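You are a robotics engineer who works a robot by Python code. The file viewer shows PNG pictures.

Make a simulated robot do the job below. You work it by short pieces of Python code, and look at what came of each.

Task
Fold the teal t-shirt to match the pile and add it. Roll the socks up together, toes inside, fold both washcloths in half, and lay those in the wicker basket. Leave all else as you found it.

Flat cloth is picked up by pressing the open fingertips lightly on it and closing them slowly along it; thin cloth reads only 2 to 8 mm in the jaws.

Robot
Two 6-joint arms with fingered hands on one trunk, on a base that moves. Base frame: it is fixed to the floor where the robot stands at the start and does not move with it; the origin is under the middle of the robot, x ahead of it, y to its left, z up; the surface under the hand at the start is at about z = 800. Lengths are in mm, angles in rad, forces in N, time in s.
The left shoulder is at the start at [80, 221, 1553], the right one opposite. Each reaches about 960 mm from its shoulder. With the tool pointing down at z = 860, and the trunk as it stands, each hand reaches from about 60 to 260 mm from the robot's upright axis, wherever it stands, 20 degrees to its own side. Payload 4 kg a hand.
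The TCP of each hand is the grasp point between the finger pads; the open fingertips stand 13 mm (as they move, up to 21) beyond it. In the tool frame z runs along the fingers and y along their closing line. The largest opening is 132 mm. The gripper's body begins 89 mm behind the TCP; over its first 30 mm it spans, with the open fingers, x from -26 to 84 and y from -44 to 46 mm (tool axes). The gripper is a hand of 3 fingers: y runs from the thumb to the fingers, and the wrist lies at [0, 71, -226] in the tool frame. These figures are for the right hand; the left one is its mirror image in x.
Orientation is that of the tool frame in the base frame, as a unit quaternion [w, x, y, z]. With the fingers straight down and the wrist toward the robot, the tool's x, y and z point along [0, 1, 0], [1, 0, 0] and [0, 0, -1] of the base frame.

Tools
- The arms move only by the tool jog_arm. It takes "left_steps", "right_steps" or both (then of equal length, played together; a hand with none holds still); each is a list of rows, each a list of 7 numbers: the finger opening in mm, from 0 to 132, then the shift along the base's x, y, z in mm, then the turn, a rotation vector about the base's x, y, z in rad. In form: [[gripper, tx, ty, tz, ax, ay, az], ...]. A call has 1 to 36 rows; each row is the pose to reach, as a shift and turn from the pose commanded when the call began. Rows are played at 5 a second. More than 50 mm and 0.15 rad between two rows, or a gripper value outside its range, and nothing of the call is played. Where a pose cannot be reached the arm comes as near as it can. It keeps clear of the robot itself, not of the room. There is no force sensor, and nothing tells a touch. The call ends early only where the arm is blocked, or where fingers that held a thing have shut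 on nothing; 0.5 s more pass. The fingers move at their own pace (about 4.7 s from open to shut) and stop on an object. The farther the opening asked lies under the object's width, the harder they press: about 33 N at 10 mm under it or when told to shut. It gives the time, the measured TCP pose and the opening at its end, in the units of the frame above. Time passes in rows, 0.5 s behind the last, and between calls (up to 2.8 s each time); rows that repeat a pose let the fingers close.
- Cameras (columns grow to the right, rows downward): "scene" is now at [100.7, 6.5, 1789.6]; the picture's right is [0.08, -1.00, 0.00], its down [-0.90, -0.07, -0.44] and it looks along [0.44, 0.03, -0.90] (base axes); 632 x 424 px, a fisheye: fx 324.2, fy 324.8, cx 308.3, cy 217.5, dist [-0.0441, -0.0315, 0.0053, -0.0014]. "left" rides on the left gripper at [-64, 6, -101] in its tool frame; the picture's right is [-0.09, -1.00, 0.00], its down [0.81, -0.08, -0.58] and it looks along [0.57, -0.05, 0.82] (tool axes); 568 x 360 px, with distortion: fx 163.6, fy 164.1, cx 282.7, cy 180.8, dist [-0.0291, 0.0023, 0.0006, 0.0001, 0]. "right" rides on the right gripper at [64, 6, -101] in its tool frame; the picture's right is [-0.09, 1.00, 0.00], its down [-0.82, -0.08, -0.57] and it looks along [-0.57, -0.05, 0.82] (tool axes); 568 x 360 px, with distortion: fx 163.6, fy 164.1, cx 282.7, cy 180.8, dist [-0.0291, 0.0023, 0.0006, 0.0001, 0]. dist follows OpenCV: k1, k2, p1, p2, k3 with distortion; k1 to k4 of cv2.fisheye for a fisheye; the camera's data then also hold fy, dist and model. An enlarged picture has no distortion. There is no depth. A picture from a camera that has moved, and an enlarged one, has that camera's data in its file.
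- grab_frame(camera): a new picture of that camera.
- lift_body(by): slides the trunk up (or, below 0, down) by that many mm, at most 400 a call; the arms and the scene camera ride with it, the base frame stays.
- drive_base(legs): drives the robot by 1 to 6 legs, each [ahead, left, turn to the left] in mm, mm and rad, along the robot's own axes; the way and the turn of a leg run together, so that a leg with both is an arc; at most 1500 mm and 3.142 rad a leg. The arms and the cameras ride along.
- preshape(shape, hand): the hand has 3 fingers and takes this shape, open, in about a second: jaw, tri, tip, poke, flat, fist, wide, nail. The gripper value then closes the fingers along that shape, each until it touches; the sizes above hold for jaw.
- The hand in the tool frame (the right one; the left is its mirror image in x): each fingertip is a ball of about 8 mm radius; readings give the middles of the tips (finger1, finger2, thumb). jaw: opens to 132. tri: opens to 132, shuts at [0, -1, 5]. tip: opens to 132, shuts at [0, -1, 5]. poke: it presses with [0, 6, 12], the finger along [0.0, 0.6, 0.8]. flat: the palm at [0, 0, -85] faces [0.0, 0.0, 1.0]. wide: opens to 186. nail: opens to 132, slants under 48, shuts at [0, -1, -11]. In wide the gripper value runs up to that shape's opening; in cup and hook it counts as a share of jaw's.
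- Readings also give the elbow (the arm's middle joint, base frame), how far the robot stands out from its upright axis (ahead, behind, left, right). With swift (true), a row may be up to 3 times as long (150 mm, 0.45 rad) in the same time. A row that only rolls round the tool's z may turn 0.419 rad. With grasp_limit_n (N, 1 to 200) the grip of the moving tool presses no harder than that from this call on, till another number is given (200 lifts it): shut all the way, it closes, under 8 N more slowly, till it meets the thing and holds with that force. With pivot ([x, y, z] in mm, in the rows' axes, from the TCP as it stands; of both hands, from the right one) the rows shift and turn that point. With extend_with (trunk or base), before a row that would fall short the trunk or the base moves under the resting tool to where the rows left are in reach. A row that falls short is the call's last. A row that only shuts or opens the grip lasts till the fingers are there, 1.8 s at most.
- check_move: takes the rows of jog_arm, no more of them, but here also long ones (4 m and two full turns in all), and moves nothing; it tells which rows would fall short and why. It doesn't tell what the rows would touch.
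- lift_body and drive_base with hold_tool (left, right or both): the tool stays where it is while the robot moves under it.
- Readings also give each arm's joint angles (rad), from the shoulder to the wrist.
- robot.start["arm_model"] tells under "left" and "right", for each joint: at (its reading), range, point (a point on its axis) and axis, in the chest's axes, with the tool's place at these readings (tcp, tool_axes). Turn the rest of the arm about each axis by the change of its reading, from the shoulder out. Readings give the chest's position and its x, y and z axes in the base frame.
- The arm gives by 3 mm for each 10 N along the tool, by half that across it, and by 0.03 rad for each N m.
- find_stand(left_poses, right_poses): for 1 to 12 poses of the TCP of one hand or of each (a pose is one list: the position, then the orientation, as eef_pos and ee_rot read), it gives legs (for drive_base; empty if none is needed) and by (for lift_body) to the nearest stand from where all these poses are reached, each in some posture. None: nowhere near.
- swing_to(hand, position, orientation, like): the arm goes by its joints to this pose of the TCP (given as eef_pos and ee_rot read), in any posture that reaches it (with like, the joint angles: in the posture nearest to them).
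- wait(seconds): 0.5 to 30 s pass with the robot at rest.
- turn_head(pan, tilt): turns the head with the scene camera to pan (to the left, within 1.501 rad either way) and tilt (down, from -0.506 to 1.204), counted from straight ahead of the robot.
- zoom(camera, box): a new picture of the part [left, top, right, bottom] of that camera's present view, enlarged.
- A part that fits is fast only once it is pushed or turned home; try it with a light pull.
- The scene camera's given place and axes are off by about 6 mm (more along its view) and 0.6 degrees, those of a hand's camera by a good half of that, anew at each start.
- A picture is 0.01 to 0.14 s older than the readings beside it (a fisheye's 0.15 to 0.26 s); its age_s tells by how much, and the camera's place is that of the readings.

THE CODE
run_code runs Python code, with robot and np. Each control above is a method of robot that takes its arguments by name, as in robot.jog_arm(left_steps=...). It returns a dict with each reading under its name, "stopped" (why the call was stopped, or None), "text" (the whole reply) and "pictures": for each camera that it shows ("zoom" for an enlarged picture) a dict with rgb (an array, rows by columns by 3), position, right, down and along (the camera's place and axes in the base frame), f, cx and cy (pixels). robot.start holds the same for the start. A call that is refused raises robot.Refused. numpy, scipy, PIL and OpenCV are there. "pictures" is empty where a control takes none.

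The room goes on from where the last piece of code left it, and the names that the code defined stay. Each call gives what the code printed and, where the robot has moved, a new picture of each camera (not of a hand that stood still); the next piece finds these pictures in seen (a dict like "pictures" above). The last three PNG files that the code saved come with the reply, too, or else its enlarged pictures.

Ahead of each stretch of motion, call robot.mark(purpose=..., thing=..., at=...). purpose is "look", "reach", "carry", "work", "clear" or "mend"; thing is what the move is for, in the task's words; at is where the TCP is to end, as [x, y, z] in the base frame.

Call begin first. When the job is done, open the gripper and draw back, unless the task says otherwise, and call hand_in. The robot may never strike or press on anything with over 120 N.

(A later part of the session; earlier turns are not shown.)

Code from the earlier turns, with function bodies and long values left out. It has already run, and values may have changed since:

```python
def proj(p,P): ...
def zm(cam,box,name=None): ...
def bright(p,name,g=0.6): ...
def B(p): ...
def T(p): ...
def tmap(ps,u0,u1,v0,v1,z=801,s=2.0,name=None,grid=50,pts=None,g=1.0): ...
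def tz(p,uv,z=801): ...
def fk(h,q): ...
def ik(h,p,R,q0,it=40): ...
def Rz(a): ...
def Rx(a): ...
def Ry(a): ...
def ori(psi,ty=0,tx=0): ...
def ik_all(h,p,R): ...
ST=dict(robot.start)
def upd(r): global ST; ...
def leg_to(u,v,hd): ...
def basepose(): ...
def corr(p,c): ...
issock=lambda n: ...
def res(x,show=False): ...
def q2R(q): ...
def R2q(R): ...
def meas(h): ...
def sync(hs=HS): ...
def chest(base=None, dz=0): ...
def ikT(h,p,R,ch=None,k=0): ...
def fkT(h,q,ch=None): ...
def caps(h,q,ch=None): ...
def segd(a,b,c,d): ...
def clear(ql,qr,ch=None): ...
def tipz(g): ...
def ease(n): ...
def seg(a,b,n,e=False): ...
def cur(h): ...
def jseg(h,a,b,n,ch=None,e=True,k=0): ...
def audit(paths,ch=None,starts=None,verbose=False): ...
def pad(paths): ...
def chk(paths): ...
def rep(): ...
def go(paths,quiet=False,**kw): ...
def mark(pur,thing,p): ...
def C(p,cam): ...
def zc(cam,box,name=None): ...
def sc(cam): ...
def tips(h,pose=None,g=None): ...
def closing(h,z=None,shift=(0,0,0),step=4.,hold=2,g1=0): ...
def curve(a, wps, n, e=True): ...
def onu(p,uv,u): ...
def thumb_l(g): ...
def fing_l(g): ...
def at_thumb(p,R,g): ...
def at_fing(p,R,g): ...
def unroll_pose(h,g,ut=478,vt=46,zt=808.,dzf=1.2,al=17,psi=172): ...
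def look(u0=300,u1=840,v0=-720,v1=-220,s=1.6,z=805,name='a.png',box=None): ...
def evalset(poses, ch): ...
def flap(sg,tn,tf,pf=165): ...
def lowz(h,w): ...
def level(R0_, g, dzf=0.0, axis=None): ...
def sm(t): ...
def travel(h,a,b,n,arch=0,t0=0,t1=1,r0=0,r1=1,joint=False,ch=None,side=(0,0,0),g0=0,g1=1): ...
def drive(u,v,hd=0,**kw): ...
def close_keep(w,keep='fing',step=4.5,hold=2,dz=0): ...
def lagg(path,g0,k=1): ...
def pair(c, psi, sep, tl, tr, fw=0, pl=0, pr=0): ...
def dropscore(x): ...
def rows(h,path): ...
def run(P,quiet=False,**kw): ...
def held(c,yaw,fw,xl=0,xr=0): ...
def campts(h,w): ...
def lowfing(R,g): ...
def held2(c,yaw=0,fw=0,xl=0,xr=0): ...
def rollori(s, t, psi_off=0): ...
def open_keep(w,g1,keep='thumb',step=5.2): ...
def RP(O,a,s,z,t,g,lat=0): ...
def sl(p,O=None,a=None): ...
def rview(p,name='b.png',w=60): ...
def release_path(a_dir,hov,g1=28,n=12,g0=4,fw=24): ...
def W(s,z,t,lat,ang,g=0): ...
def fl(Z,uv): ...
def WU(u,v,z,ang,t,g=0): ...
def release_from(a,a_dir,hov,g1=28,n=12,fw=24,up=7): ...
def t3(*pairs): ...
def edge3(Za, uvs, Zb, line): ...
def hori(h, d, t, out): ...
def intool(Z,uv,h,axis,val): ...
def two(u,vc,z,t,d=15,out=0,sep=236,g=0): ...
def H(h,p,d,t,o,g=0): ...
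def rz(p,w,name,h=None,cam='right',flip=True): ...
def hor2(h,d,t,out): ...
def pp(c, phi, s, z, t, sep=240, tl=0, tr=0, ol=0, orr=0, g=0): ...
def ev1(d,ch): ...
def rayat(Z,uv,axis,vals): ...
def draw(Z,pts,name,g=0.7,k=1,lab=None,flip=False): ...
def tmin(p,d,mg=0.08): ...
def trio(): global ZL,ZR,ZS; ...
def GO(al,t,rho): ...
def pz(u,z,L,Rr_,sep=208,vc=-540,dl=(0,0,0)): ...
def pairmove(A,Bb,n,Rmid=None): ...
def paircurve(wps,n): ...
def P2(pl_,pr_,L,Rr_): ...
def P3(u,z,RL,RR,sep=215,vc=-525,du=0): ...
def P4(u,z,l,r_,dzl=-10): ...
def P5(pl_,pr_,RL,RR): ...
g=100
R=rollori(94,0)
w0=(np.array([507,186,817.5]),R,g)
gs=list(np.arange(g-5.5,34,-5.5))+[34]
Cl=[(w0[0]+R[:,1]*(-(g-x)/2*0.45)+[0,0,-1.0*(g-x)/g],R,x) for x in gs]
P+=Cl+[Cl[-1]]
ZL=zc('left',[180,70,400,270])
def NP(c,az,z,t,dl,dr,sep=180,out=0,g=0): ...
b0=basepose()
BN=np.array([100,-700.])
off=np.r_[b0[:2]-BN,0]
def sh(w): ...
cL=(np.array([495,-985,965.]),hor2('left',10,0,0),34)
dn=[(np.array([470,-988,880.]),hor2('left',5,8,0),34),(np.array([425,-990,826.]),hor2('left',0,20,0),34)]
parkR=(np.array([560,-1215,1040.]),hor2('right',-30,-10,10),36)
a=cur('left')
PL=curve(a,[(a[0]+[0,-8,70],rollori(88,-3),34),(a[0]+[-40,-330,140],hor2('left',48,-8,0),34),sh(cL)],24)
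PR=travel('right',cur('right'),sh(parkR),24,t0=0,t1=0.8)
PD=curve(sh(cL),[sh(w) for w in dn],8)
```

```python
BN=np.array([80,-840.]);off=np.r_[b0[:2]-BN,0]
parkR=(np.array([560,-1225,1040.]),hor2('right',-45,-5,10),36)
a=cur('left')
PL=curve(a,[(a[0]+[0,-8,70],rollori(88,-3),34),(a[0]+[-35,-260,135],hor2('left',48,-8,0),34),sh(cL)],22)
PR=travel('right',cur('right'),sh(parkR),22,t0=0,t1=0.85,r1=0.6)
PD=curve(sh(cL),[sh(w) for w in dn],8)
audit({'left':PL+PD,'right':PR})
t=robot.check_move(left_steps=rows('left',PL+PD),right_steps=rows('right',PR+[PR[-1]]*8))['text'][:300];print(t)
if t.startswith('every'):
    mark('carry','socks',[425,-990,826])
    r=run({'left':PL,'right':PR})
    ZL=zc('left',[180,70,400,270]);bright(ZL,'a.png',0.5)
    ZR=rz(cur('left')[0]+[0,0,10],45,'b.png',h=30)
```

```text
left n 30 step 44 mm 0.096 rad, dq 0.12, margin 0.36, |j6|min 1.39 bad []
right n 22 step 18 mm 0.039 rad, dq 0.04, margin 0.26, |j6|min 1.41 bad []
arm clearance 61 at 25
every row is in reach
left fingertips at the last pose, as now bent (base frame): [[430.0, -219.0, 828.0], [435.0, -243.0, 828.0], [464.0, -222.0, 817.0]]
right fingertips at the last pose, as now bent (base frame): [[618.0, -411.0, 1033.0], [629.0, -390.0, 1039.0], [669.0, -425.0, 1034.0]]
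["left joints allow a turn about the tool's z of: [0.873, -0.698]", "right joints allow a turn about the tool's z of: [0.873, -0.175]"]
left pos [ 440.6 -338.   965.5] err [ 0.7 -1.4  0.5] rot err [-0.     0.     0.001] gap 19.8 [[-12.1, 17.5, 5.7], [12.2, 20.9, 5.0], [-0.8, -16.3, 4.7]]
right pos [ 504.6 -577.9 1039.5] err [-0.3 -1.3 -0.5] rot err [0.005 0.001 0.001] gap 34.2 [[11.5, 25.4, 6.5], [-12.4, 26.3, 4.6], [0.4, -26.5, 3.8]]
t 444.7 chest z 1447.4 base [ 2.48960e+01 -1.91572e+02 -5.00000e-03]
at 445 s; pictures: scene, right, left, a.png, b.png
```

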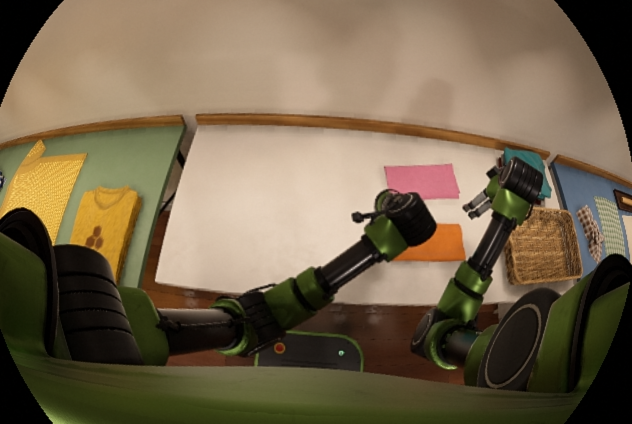

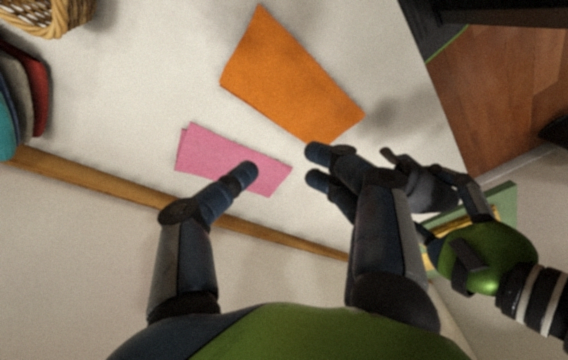

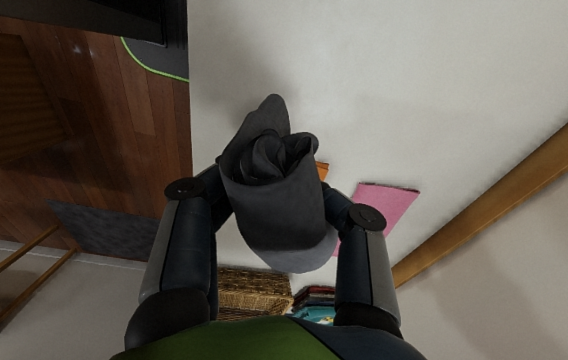

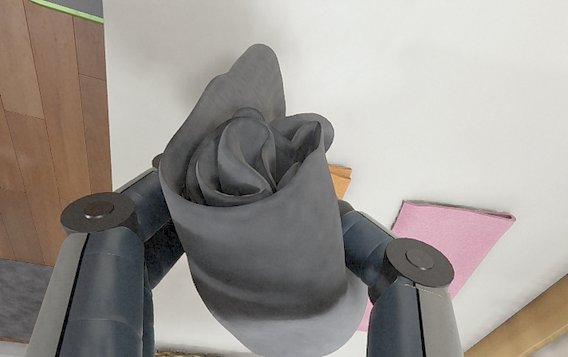

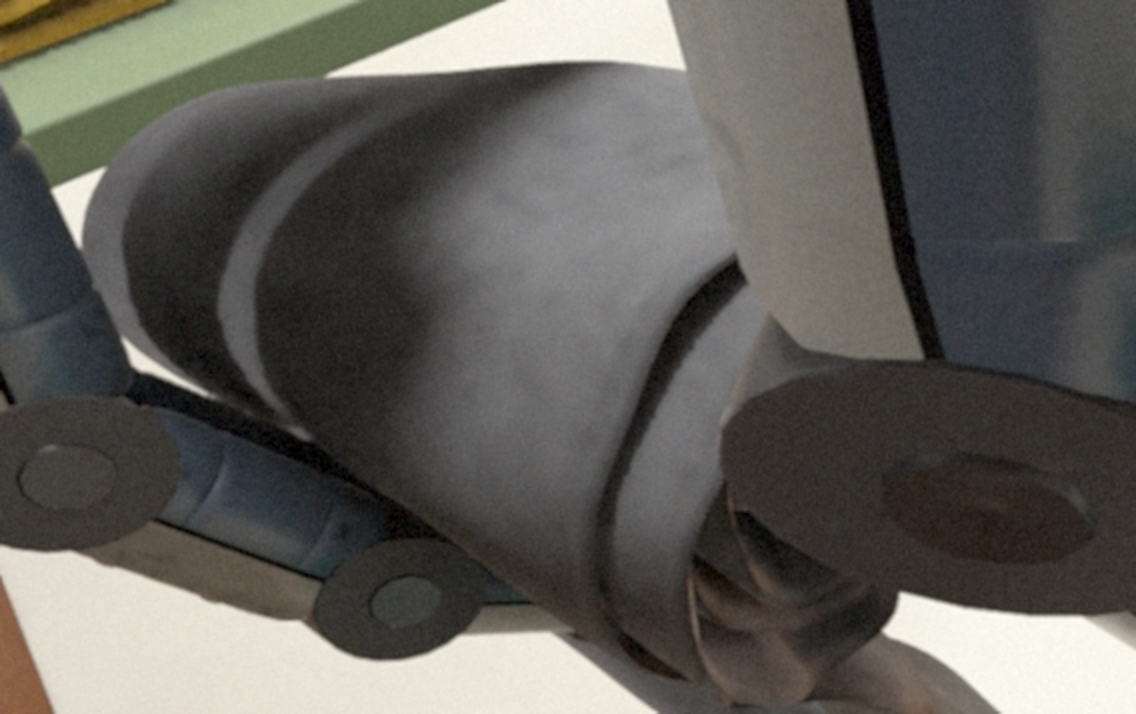

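```python
L=sc('left');Rr=sc('right')
ZR=zc('right',[365,130,455,215]);bright(ZR,'a.png',0.55)
print(t3((L,(275,95)),(Rr,(382,150))),cur('left')[0])
```

```text
[ 432.3 -302.4  832.6] [11.9 11.9]
[ 432.26926399 -302.42848076  832.61098852] [ 439.89613715 -336.57229015  965.        ]
at 448 s; pictures: a.png
```

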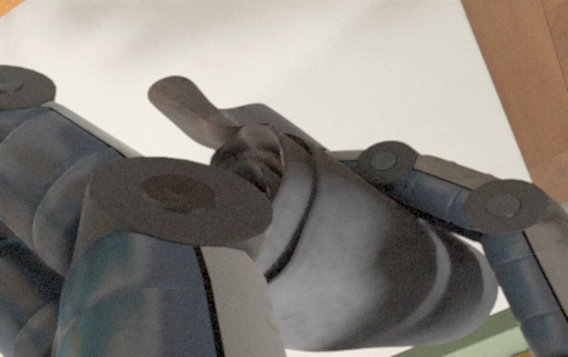

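```python
print(rayat(ZR,(160,82),1,[-380,-360,-337,-300]).round())
print(rayat(ZR,(262,105),1,[-380,-360,-337,-300]).round())
print(rayat(L,(275,95),1,[-285,-295,-305]).round())
S=sc('scene');c=proj(S,B([[440,-337,920]]))[0];ZS=zc('scene',[int(c[0]-40),int(c[1]-40),int(c[0]+40),int(c[1]+40)]);bright(ZS,'a.png',0.7)
```

```text
[[ 444. -380.  898.]
 [ 443. -360.  880.]
 [ 443. -337.  860.]
 [ 443. -300.  827.]]
[[ 424. -380.  937.]
 [ 422. -360.  922.]
 [ 420. -337.  905.]
 [ 417. -300.  877.]]
[[ 422. -285.  966.]
 [ 421. -295.  889.]
 [ 420. -305.  813.]]
at 448 s; pictures: a.png
```

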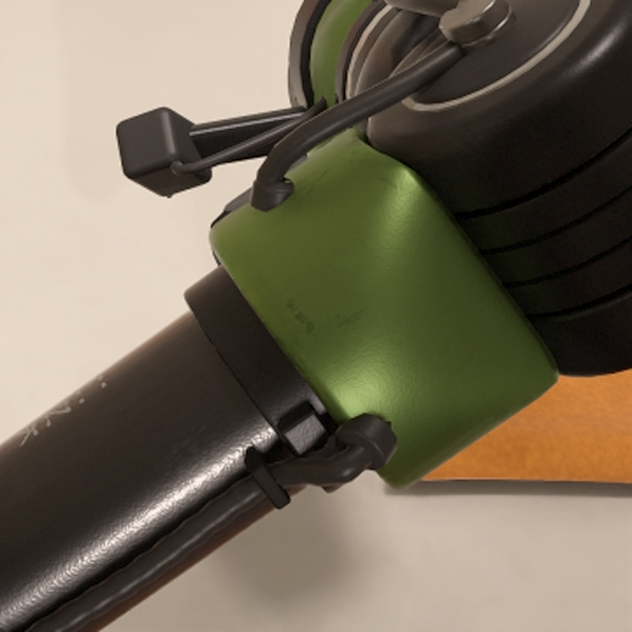

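```python
a=cur('left')
mark('carry','socks',[425,-990,826])
r=run({'left':seg(a,(a[0]+[0,0,22],a[1],a[2]),2)},quiet=True)
r=drive(80,-840,0);rep()
L=sc('left');S=sc('scene')
c=proj(S,B([[480,-990,850]]))[0];BS=zc('scene',[int(c[0]-85),int(c[1]-85),int(c[0]+85),int(c[1]+85)]);bright(BS,'b.png',0.8)
tmap([L],300,680,-1220,-760,z=808,s=2,name='a.png',g=0.7,pts=tips('left'))
```

```text
["left joints allow a turn about the tool's z of: [0.873, -0.524]"]
None base [ 7.50350e+01 -8.39965e+02 -1.70000e-02]
left pos [ 490.9 -988.5  987.3] err [0. 0. 0.] rot err [0. 0. 0.] gap 19.8 [[-12.1, 17.5, 5.7], [12.2, 20.9, 5.0], [-0.8, -16.3, 4.7]]
right pos [  552.8 -1229.8  1040.1] err [0. 0. 0.] rot err [0. 0. 0.] gap 34.2 [[11.5, 25.4, 6.5], [-12.4, 26.3, 4.6], [0.4, -26.5, 3.8]]
t 452.6 chest z 1447.4 base [ 7.50350e+01 -8.39965e+02 -1.70000e-02]
at 453 s; pictures: scene, right, left, b.png, a.png
```

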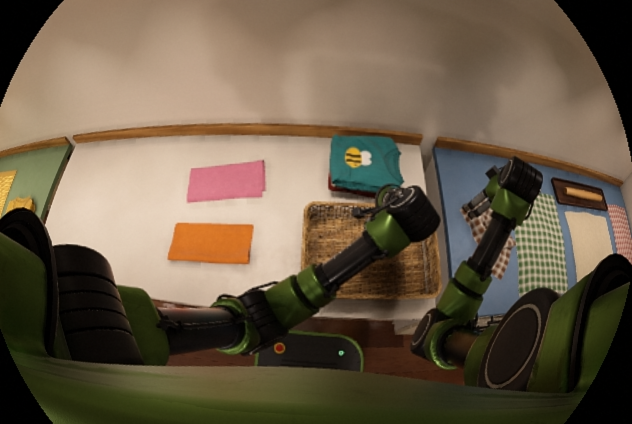

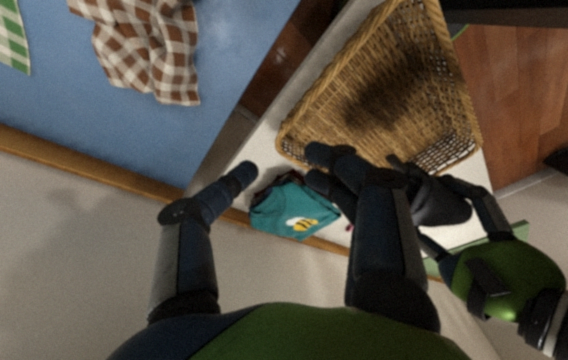

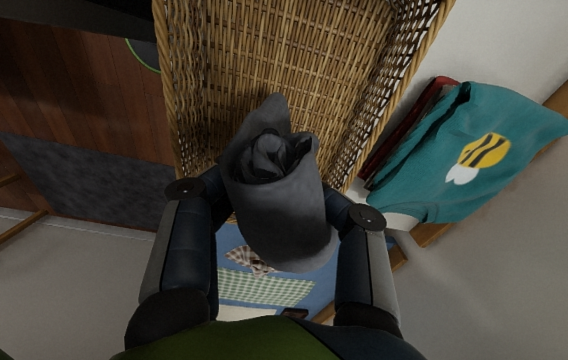

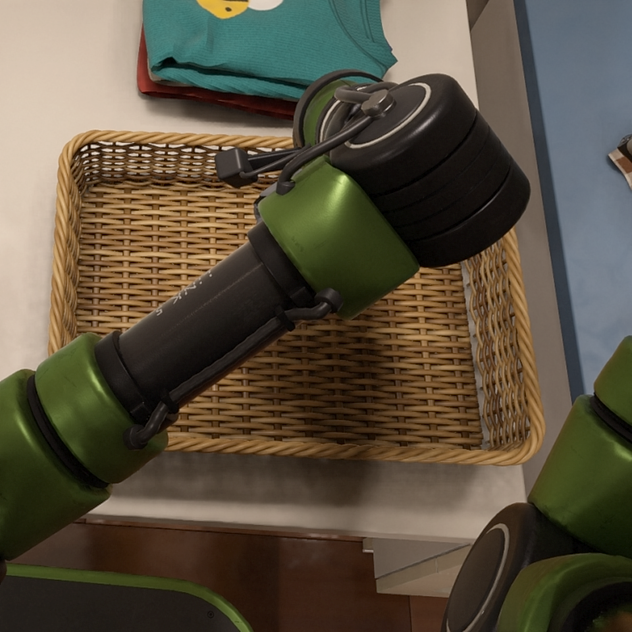

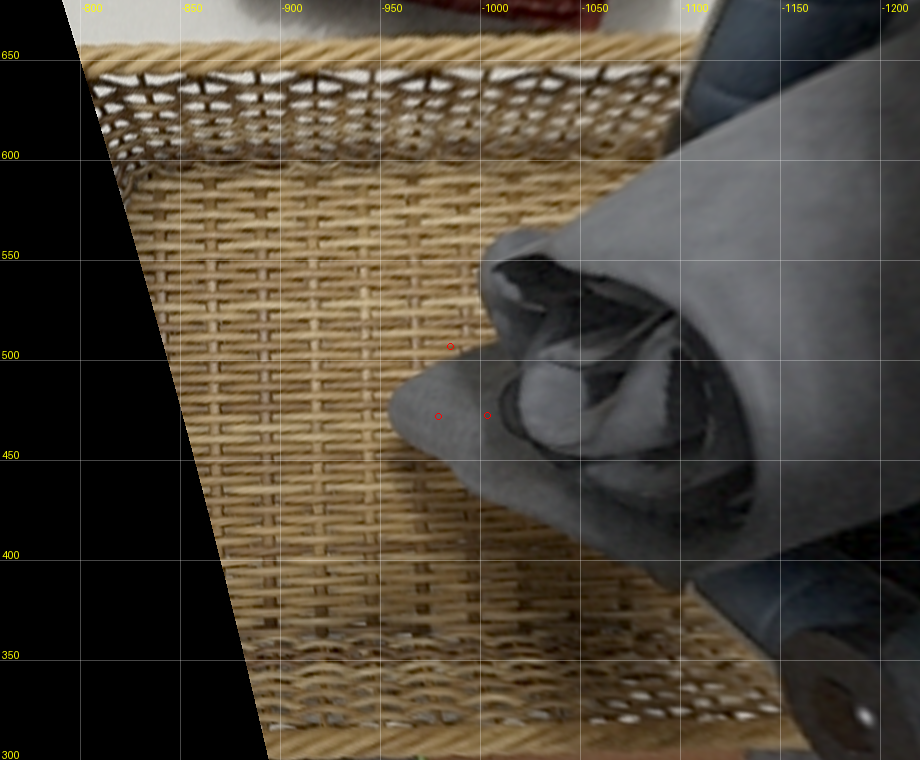

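```python
def Wl(p,d,t,g): return (np.array(p,float),hor2('left',d,t,0),g)
we=Wl((416,-990,837),-2,25,34)
PL=curve(cur('left'),[Wl((478,-989,895),5,6,34),Wl((455,-990,862),2,14,34),we],12)
print([round(lowz('left',w)) for w in PL])
audit({'left':PL})
mark('carry','socks',we[0])
r=run({'left':PL})
ZL=zc('left',[150,50,420,270]);bright(ZL,'a.png',0.5)
ZR=rz([440,-990,840],50,'b.png',h=32)
```

```text
[964, 951, 936, 918, 900, 881, 862, 846, 834, 825, 818, 815]
left n 12 step 20 mm 0.070 rad, dq 0.06, margin 0.38, |j6|min 1.43 bad []
arm clearance 69 at 5
["left joints allow a turn about the tool's z of: [0.698, -1.047]"]
left pos [ 415.8 -991.8  836.5] err [-0.2 -1.8 -0.5] rot err [-0.003  0.002  0.001] gap 19.8 [[-12.1, 17.5, 5.7], [12.2, 20.9, 5.0], [-0.8, -16.3, 4.7]]
right pos [  552.7 -1231.7  1039.5] err [-0.1 -2.  -0.6] rot err [0. 0. 0.] gap 34.2 [[11.5, 25.4, 6.5], [-12.4, 26.3, 4.6], [0.4, -26.5, 3.8]]
t 455.7 chest z 1447.4 base [ 7.49790e+01 -8.40157e+02 -1.70000e-02]
at 456 s; pictures: scene, left, a.png, b.png
```

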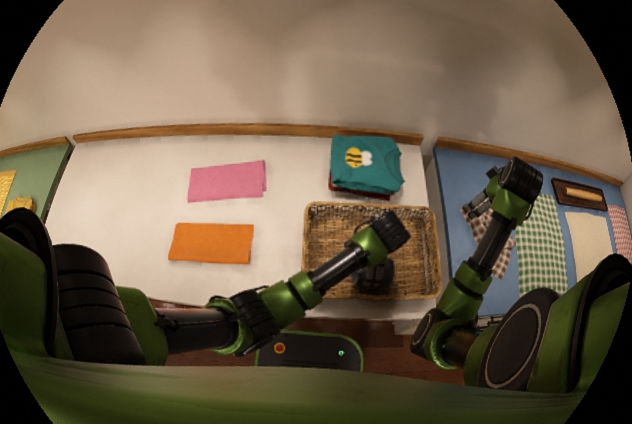

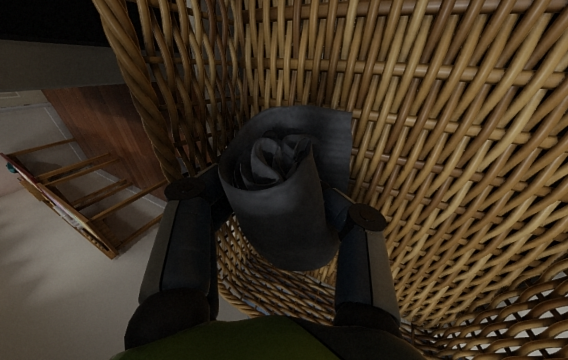

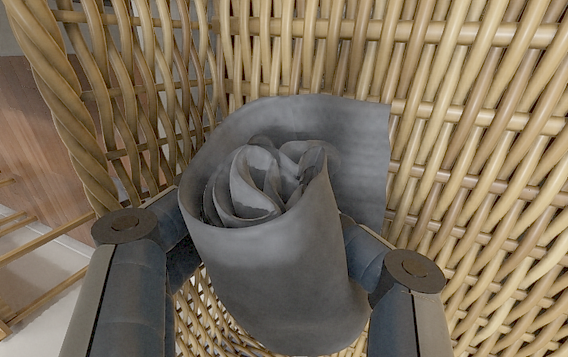

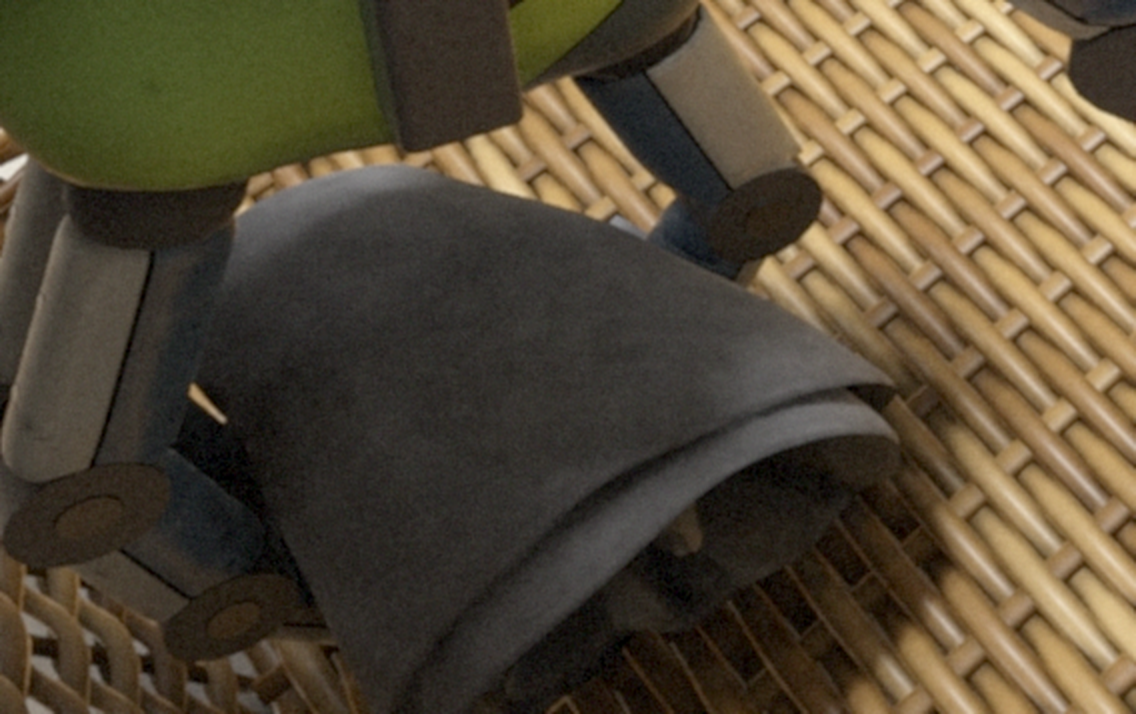

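```python
a=cur('left');f0=a[0]+a[1]@fing_l(34);print(f0)
PL=[]
gs=np.linspace(34,84,11)[1:]
for i,x in enumerate(gs):
    k=(i+1)/len(gs);R=hor2('left',-2,25-5*k,0)
    PL.append(at_fing(f0+np.array([-7,0,12])*k,R,x))
b=PL[-1]
up=[(b[0]+[6,0,45],hor2('left',0,16,0),86),(b[0]+[25,10,125],hor2('left',8,2,0),70)]
PL+=curve(b,up,8)
def outer(w):
    y=w[2]/2;pts=np.array([[0,y+8,5],[0,34+y*.62,-22],[0,44+y*.45,-60]])@w[1].T+w[0];return [(int(p[0]-r_),int(p[2])) for p,r_ in zip(pts,(8,10,12))]
print([outer(w) for w in PL[::3]]);print([round(lowz('left',w)) for w in PL])
audit({'left':PL})
mark('clear','socks',PL[-1][0])
r=run({'left':PL})
L=sc('left');ZL=zc('left',[170,50,390,230]);bright(ZL,'a.png',0.5)
tmap([L,ZL],320,640,-1150,-830,z=830,s=2.5,name='b.png',g=0.55)
ZR=rz([430,-990,835],36,'c.png',h=24)
```

```text
[ 391.42416761 -989.13449248  842.94300925]
[[(382, 844), (374, 876), (382, 913)], [(380, 847), (374, 878), (382, 915)], [(378, 851), (374, 881), (382, 918)], [(376, 855), (374, 883), (382, 920)], [(380, 895), (376, 924), (382, 961)], [(397, 943), (386, 971), (385, 1009)]]
[814, 814, 813, 813, 813, 813, 813, 813, 813, 814, 825, 840, 860, 883, 906, 926, 943, 954]
left n 18 step 20 mm 0.069 rad, dq 0.07, margin 0.35, |j6|min 1.41 bad []
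arm clearance 67 at 14
["left joints allow a turn about the tool's z of: [0.873, -0.524]"]
left pos [ 457.8 -982.8  967.8] err [-0.1 -1.9  0.2] rot err [-0.003  0.002  0.002] gap 69.8 [[-11.8, 42.2, 4.7], [12.1, 43.0, 5.0], [-0.1, -43.8, 4.7]]
right pos [  552.6 -1231.7  1039.5] err [-0.1 -1.9 -0.6] rot err [0. 0. 0.] gap 34.2 [[11.5, 25.4, 6.5], [-12.4, 26.3, 4.6], [0.4, -26.5, 3.8]]
t 459.9 chest z 1447.4 base [ 7.49790e+01 -8.40157e+02 -1.70000e-02]
at 461 s; pictures: scene, left, a.png, b.png, c.png
```

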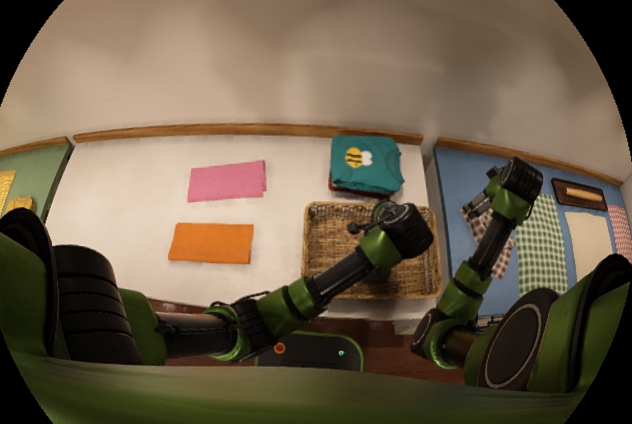

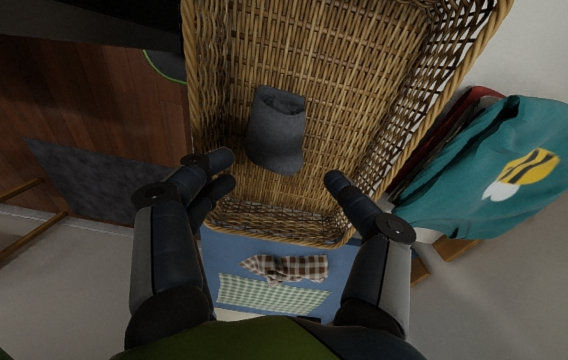

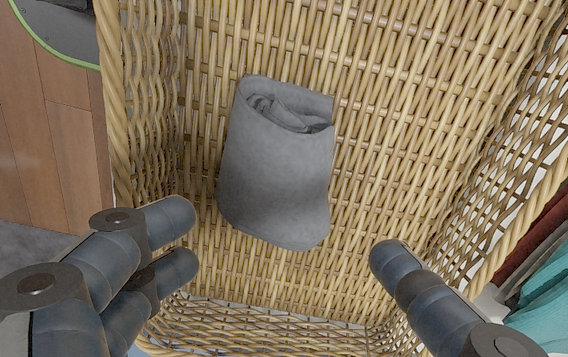

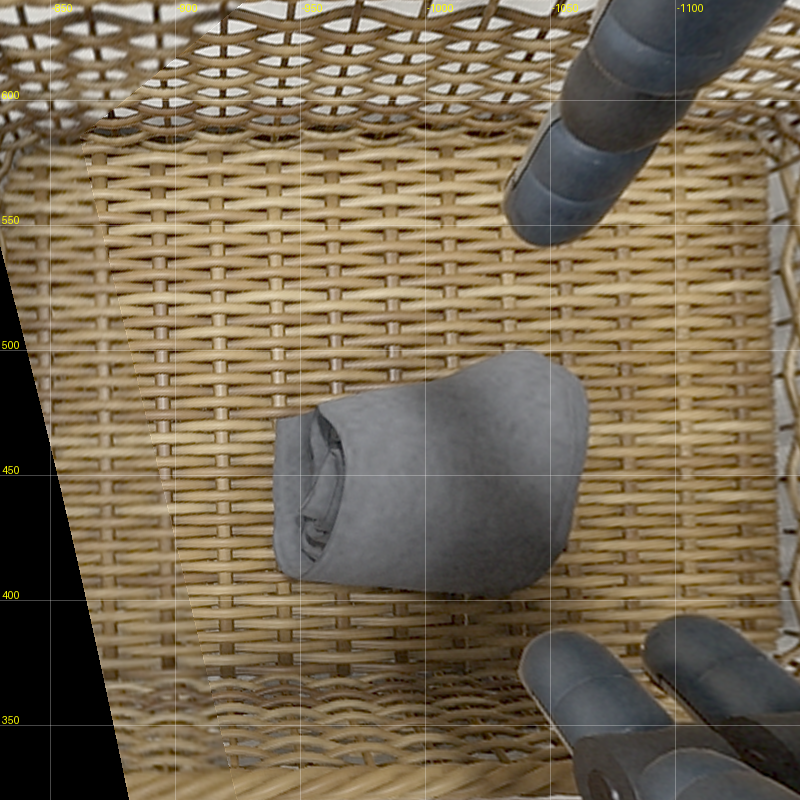

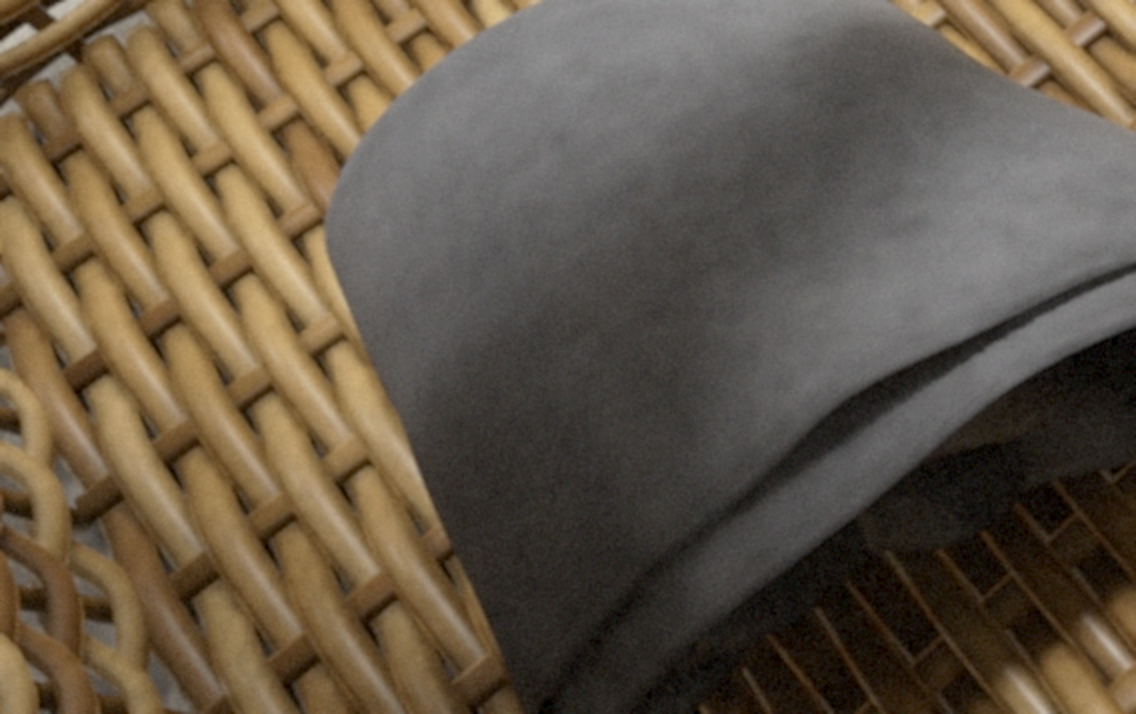

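```python
import inspect
rep()
S=sc('scene');bright(S,'s0.png',0.8)
a=look(300,860,-1220,-340,s=1.2,z=805,name='a.png')
```

```text
left pos [ 457.8 -982.8  967.8] err [-0.1 -1.9  0.2] rot err [-0.003  0.002  0.002] gap 69.8 [[-11.8, 42.2, 4.7], [12.1, 43.0, 5.0], [-0.1, -43.8, 4.7]]
right pos [  552.6 -1231.7  1039.5] err [-0.1 -1.9 -0.6] rot err [0. 0. 0.] gap 34.2 [[11.5, 25.4, 6.5], [-12.4, 26.3, 4.6], [0.4, -26.5, 3.8]]
t 459.9 chest z 1447.4 base [ 7.49790e+01 -8.40157e+02 -1.70000e-02]
at 461 s; pictures: s0.png, a.png
```

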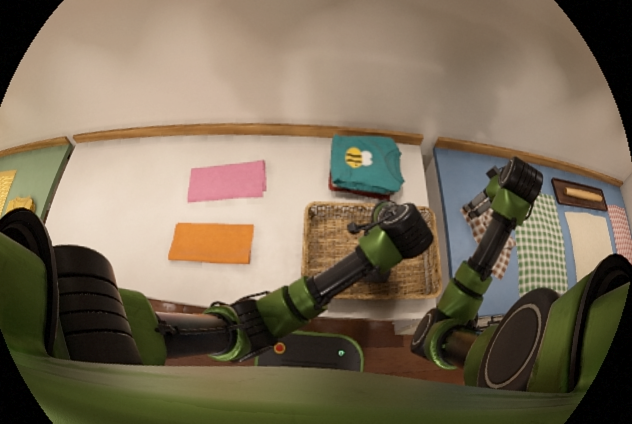

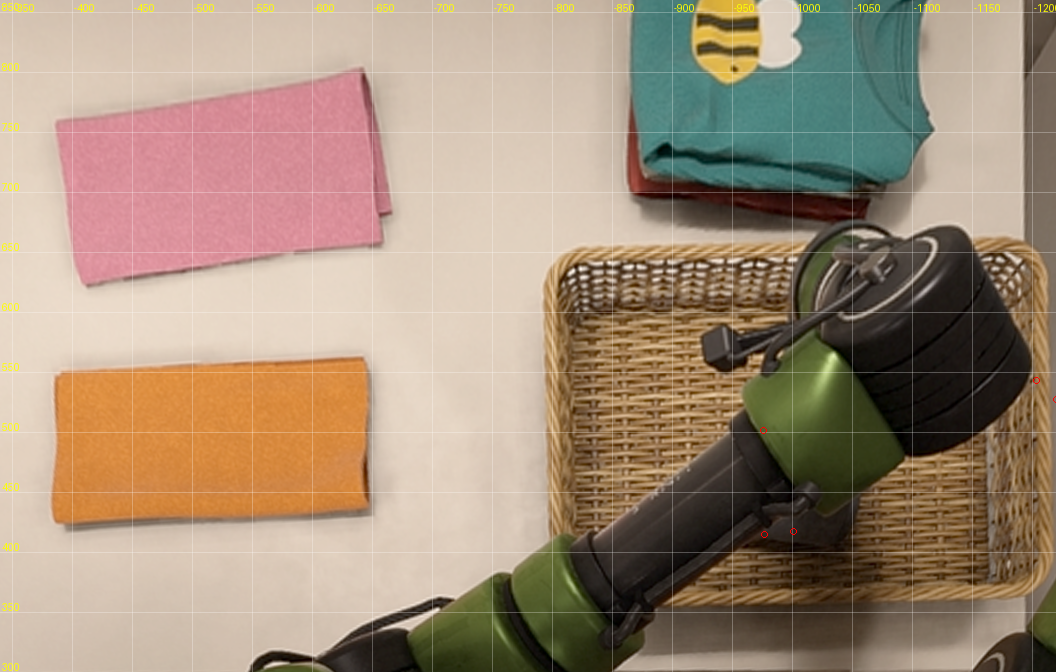

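```python
L=sc('left');bright(L,'l0.png',0.7)
tmap([L],330,630,-1200,-780,z=825,s=2,name='b.png',g=0.7)
print(T(L['position']))
```

```text
[ 446.15561762 -916.05515893 1067.86898032]
at 461 s; pictures: l0.png, b.png
```

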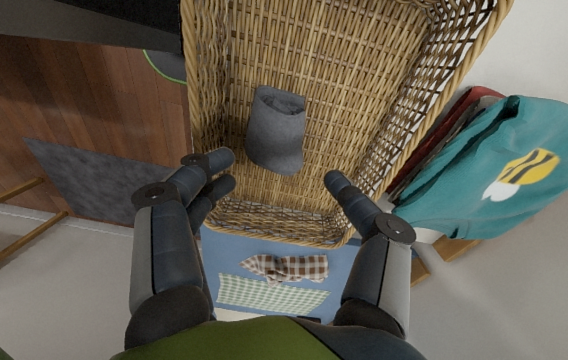

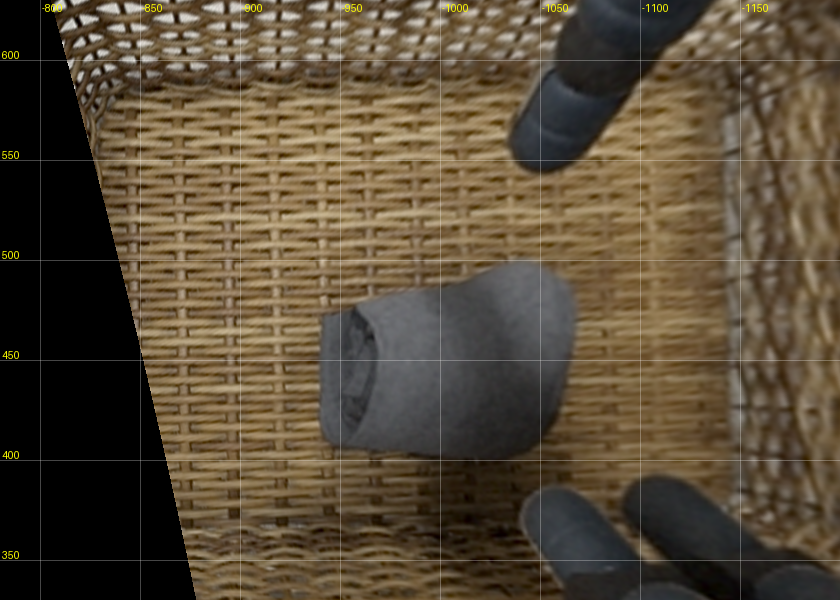

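```python
print(np.round(ST['left_joint angles'],2),np.round(ST['right_joint angles'],2))
def evq(d,ch):
    o=[];q={}
    for h in d:
        s=ikT(h,d[h][0],d[h][1],ch)
        o.append(None if s is None else (round(float(s[1].min()),2),int(s[1].argmin()),round(float(s[0][5]),2),round(float(s[0][6]),2)))
        if s is not None:q[h]=s[0]
    return o+[int(clear(q['left'],q['right'],ch)) if len(q)==2 else None]
for bu in(60,110):
  for bv in(-520,-580,-640):
    for dl,dr in((0,0),(10,-10),(20,-20)):
        ch=chest((bu,bv,0))
        print(bu,bv,dl,dr,evq(NP((450,-519),2.6,815,-3,dl,dr,200,3),ch),evq(NP((480,-519),0,1020,-3,dl,dr,200,3),ch))
```

```text
[-0.99  0.2   0.    1.81 -0.6  -1.67 -2.16] [ 0.43  0.1   0.    2.16 -0.06 -1.6  -2.75]
60 -520 0 0 [(0.51, 5, -0.87, -2.49), (0.39, 5, -0.85, -2.61), 108] [(0.2, 5, -1.47, -2.81), (0.22, 2, -1.48, -2.78), 108]
60 -520 10 -10 [(0.68, 2, -0.98, -2.25), (0.64, 5, -0.94, -2.36), 84] [(0.23, 2, -1.52, -2.63), (0.24, 2, -1.54, -2.61), 83]
60 -520 20 -20 [(0.7, 2, -1.09, -2.05), (0.71, 2, -1.05, -2.15), 60] [(0.25, 2, -1.6, -2.48), (0.26, 2, -1.61, -2.46), 59]
60 -580 0 0 [(0.21, 5, -0.79, -2.79), (0.61, 5, -0.93, -2.39), 108] [(0.03, 5, -1.44, -2.98), (0.3, 2, -1.52, -2.64), 108]
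60 -580 10 -10 [(0.5, 5, -0.86, -2.5), (0.77, 2, -1.04, -2.18), 84] [(0.18, 2, -1.47, -2.79), (0.32, 2, -1.59, -2.48), 83]
60 -580 20 -20 [(0.65, 2, -0.97, -2.26), (0.79, 2, -1.15, -2.0), 60] [(0.2, 2, -1.54, -2.62), (0.33, 4, -1.68, -2.34), 59]
60 -640 0 0 [(-0.12, 5, -0.77, 3.12), (0.76, 5, -1.01, -2.24), 108] [(-0.12, 5, -1.44, 3.12), (0.41, 2, -1.55, -2.53), 107]
60 -640 10 -10 [(0.16, 5, -0.79, -2.84), (0.87, 2, -1.12, -2.05), 84] [(0.02, 5, -1.45, -2.98), (0.37, 4, -1.63, -2.38), 83]
60 -640 20 -20 [(0.46, 5, -0.86, -2.55), (0.77, 4, -1.24, -1.88), 60] [(0.18, 2, -1.48, -2.8), (0.29, 4, -1.72, -2.24), 59]
110 -520 0 0 [(0.6, 2, -0.88, -2.34), (0.53, 5, -0.85, -2.47), 109] [(0.11, 2, -1.46, -2.74), (0.11, 2, -1.48, -2.71), 108]
110 -520 10 -10 [(0.61, 2, -1.0, -2.12), (0.62, 2, -0.96, -2.23), 84] [(0.12, 2, -1.54, -2.57), (0.13, 2, -1.55, -2.54), 83]
110 -520 20 -20 [(0.62, 2, -1.13, -1.93), (0.63, 2, -1.08, -2.03), 60] [(0.14, 2, -1.62, -2.41), (0.15, 2, -1.64, -2.39), 59]
110 -580 0 0 [(0.31, 5, -0.75, -2.69), (0.67, 2, -0.97, -2.25), 108] [(0.06, 5, -1.41, -2.94), (0.2, 2, -1.55, -2.56), 108]
110 -580 10 -10 [(0.56, 2, -0.85, -2.39), (0.69, 2, -1.09, -2.05), 84] [(0.07, 2, -1.46, -2.75), (0.22, 2, -1.63, -2.41), 83]
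110 -580 20 -20 [(0.57, 2, -0.97, -2.15), (0.71, 2, -1.21, -1.88), 60] [(0.08, 2, -1.53, -2.57), (0.24, 2, -1.73, -2.27), 59]
110 -640 0 0 [(-0.09, 5, -0.72, 3.09), (0.77, 2, -1.07, -2.12), 108] [(-0.1, 5, -1.41, 3.1), (0.31, 2, -1.6, -2.46), 108]
110 -640 10 -10 [(0.17, 5, -0.74, -2.83), (0.79, 2, -1.19, -1.94), 84] [(0.02, 5, -1.41, -2.98), (0.32, 4, -1.69, -2.31), 83]
110 -640 20 -20 [(0.5, 5, -0.81, -2.51), (0.7, 4, -1.31, -1.79), 60] [(0.06, 2, -1.46, -2.78), (0.22, 4, -1.78, -2.18), 59]
at 461 s; pictures: none, as the robot has not moved
```

```python
for dl,dr in((0,0),(5,-5),(10,-10)):
  print('d',dl,dr)
  for bu,bv in((90,-900),(90,-940),(90,-980),(40,-940)):
    ch=chest((bu,bv,0))
    print(' lay',bu,bv,evq(NP((575,-1000),0,1040,-3,dl,dr,200,2),ch),evq(NP((570,-1000),0,920,-15,dl,dr,200,2),ch),evq(NP((490,-1000),0,830,-20,dl,dr,200,2),ch))
  for bu,bv in((90,-560),(120,-560),(120,-600)):
    ch=chest((bu,bv,0))
    print(' pink',bu,bv,evq(NP((765,-520),9,815,0,dl,dr,200,2),ch),evq(NP((575,-bv*-1+50),0,1040,-3,dl,dr,200,2),ch))
```

```text
d 0 0
 lay 90 -900 [(0.32, 5, -1.54, -2.68), (-0.08, 5, -1.51, -3.08), 100] [(0.61, 5, -1.03, -2.39), (-0.06, 5, -0.84, -3.06), 100] [(0.79, 2, -0.91, -1.89), (0.07, 5, -0.38, -2.93), 100]
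 lay 90 -940 [(0.25, 5, -1.53, -2.75), (0.02, 5, -1.51, -2.99), 100] [(0.51, 5, -0.98, -2.49), (0.12, 5, -0.86, -2.88), 100] [(0.73, 2, -0.81, -1.96), (0.55, 5, -0.46, -2.45), 101]
 lay 90 -980 [(0.17, 5, -1.52, -2.83), (0.11, 5, -1.52, -2.9), 100] [(0.4, 5, -0.93, -2.61), (0.29, 5, -0.9, -2.72), 100] [(0.68, 2, -0.7, -2.06), (0.65, 2, -0.59, -2.18), 101]
 lay 40 -940 [(0.22, 5, -1.49, -2.78), (-0.0, 5, -1.48, -3.0), 100] [(0.44, 5, -0.95, -2.56), (0.08, 5, -0.87, -2.92), 100] [(0.81, 2, -0.73, -2.09), (0.38, 5, -0.48, -2.63), 100]
 pink 90 -560 [(0.3, 5, -0.78, -2.7), (0.02, 5, -0.64, -2.98), 100] [(0.02, 5, -1.51, -2.98), (0.25, 5, -1.54, -2.75), 100]
 pink 120 -560 [(0.3, 5, -0.83, -2.7), (0.04, 5, -0.72, -2.97), 100] [(0.03, 5, -1.51, -2.97), (0.27, 5, -1.56, -2.73), 100]
 pink 120 -600 [(0.19, 5, -0.82, -2.81), (0.15, 5, -0.7, -2.86), 100] [(0.03, 5, -1.51, -2.97), (0.27, 5, -1.56, -2.73), 100]
d 5 -5
 lay 90 -900 [(0.4, 5, -1.57, -2.6), (0.01, 5, -1.51, -3.0), 87] [(0.67, 2, -1.08, -2.29), (0.08, 5, -0.85, -2.92), 88] [(0.79, 2, -0.97, -1.81), (0.35, 5, -0.41, -2.65), 88]
 lay 90 -940 [(0.33, 5, -1.56, -2.67), (0.1, 5, -1.52, -2.9), 87] [(0.61, 2, -1.03, -2.38), (0.26, 5, -0.88, -2.74), 88] [(0.73, 2, -0.88, -1.87), (0.63, 2, -0.52, -2.26), 88]
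 lay 90 -980 [(0.25, 5, -1.55, -2.75), (0.19, 5, -1.54, -2.81), 87] [(0.51, 5, -0.97, -2.49), (0.41, 5, -0.93, -2.59), 88] [(0.69, 2, -0.77, -1.95), (0.65, 2, -0.66, -2.05), 88]
 lay 40 -940 [(0.3, 5, -1.51, -2.7), (0.08, 5, -1.49, -2.92), 87] [(0.55, 5, -0.99, -2.45), (0.21, 5, -0.89, -2.79), 88] [(0.81, 2, -0.8, -1.99), (0.57, 5, -0.52, -2.43), 88]
 pink 90 -560 [(0.44, 5, -0.81, -2.57), (0.18, 5, -0.65, -2.82), 87] [(0.1, 5, -1.52, -2.9), (0.33, 5, -1.56, -2.67), 87]
 pink 120 -560 [(0.43, 5, -0.86, -2.57), (0.18, 5, -0.73, -2.82), 88] [(0.12, 5, -1.53, -2.89), (0.35, 2, -1.59, -2.65), 87]
 pink 120 -600 [(0.32, 5, -0.84, -2.68), (0.29, 5, -0.71, -2.71), 88] [(0.12, 5, -1.53, -2.89), (0.35, 2, -1.59, -2.65), 87]
d 10 -10
 lay 90 -900 [(0.4, 4, -1.61, -2.52), (0.09, 5, -1.53, -2.91), 75] [(0.68, 2, -1.14, -2.2), (0.22, 5, -0.87, -2.78), 75] [(0.8, 2, -1.04, -1.73), (0.58, 5, -0.46, -2.42), 76]
 lay 90 -940 [(0.41, 5, -1.59, -2.59), (0.18, 5, -1.54, -2.82), 75] [(0.62, 2, -1.08, -2.28), (0.39, 5, -0.92, -2.61), 76] [(0.74, 2, -0.95, -1.78), (0.63, 2, -0.59, -2.11), 76]
 lay 90 -980 [(0.33, 5, -1.57, -2.67), (0.27, 5, -1.56, -2.73), 75] [(0.56, 2, -1.02, -2.38), (0.53, 2, -0.97, -2.47), 76] [(0.69, 2, -0.84, -1.85), (0.66, 2, -0.74, -1.94), 76]
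 lay 40 -940 [(0.38, 5, -1.54, -2.62), (0.17, 5, -1.51, -2.84), 75] [(0.66, 5, -1.04, -2.34), (0.34, 5, -0.92, -2.66), 75] [(0.82, 2, -0.86, -1.89), (0.71, 2, -0.58, -2.27), 76]
 pink 90 -560 [(0.56, 5, -0.84, -2.44), (0.33, 5, -0.67, -2.67), 75] [(0.19, 5, -1.54, -2.82), (0.4, 5, -1.59, -2.6), 75]
 pink 120 -560 [(0.55, 5, -0.89, -2.45), (0.32, 5, -0.75, -2.68), 75] [(0.2, 5, -1.55, -2.8), (0.36, 2, -1.62, -2.57), 75]
 pink 120 -600 [(0.45, 5, -0.87, -2.56), (0.43, 5, -0.74, -2.57), 75] [(0.2, 5, -1.55, -2.8), (0.36, 2, -1.62, -2.57), 75]
at 461 s; pictures: none, as the robot has not moved
```

```python
L0=L
mark('reach','orange washcloth',[430,-520,860])
r=drive(100,-570,0);rep()
a=look(330,860,-1220,-340,s=1.2,z=805,name='a.png')
```

```text
None base [ 9.99320e+01 -5.69561e+02  6.00000e-03]
left pos [ 484.  -705.8  967. ] err [0. 0. 0.] rot err [0. 0. 0.] gap 69.8 [[-11.8, 42.2, 4.7], [12.1, 43.0, 5.0], [-0.1, -43.8, 4.7]]
right pos [ 583.3 -953.7 1038.4] err [0. 0. 0.] rot err [0. 0. 0.] gap 34.2 [[11.5, 25.4, 6.5], [-12.4, 26.3, 4.6], [0.4, -26.5, 3.8]]
t 462.9 chest z 1447.4 base [ 9.99320e+01 -5.69561e+02  6.00000e-03]
at 463 s; pictures: scene, right, left, a.png
```

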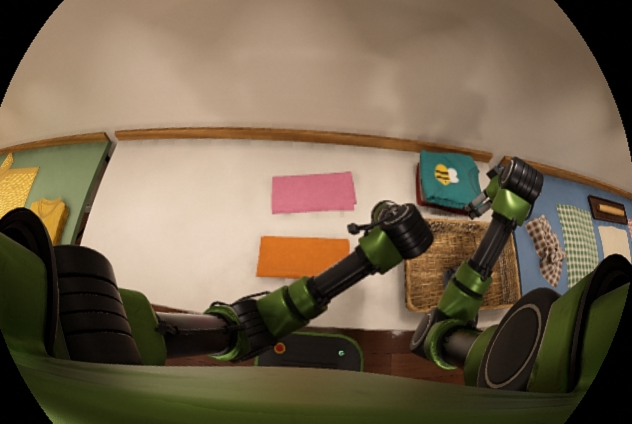

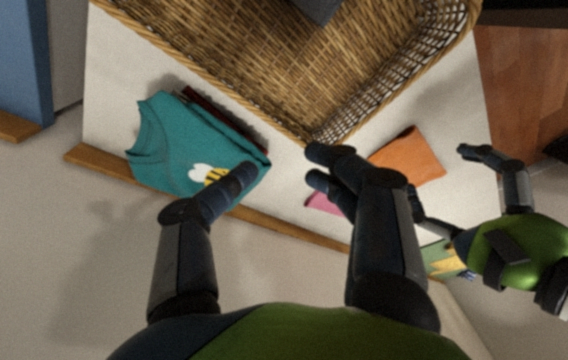

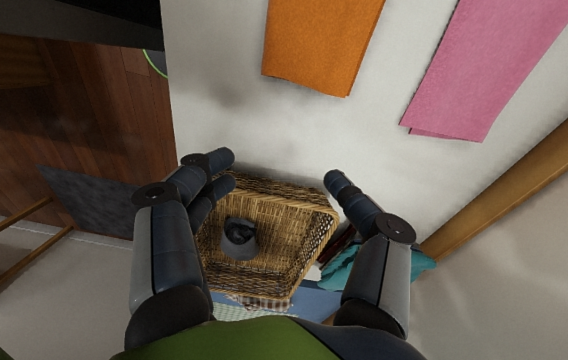

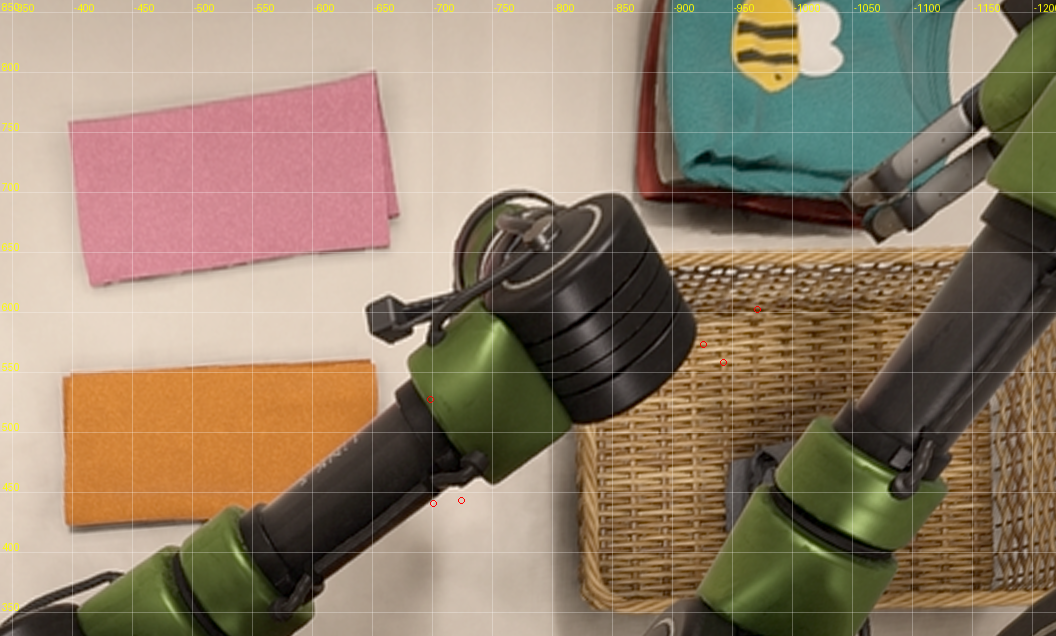

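```python
L1=sc('left');R1=sc('right')
Z1=zc('left',[245,0,385,140]);bright(Z1,'z1.png',0.7)
Z2=zc('left',[190,160,350,320]);bright(Z2,'z2.png',0.6)
tmap([L1],390,830,-720,-520,z=805,s=2,name='b.png',g=0.7)
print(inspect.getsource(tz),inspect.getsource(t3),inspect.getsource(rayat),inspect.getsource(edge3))
```

```text
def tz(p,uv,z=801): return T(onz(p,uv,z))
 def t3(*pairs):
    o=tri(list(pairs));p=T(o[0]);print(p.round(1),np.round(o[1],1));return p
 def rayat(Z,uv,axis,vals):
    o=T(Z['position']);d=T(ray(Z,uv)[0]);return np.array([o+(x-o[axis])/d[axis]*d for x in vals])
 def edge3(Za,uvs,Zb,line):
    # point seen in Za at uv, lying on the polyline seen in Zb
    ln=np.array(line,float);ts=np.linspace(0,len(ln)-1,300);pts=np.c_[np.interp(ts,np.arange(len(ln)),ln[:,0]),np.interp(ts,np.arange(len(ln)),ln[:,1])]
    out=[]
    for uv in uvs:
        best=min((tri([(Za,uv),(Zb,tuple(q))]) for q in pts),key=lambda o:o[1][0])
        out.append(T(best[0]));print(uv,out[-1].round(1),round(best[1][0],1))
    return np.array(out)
at 463 s; pictures: z1.png, z2.png, b.png
```

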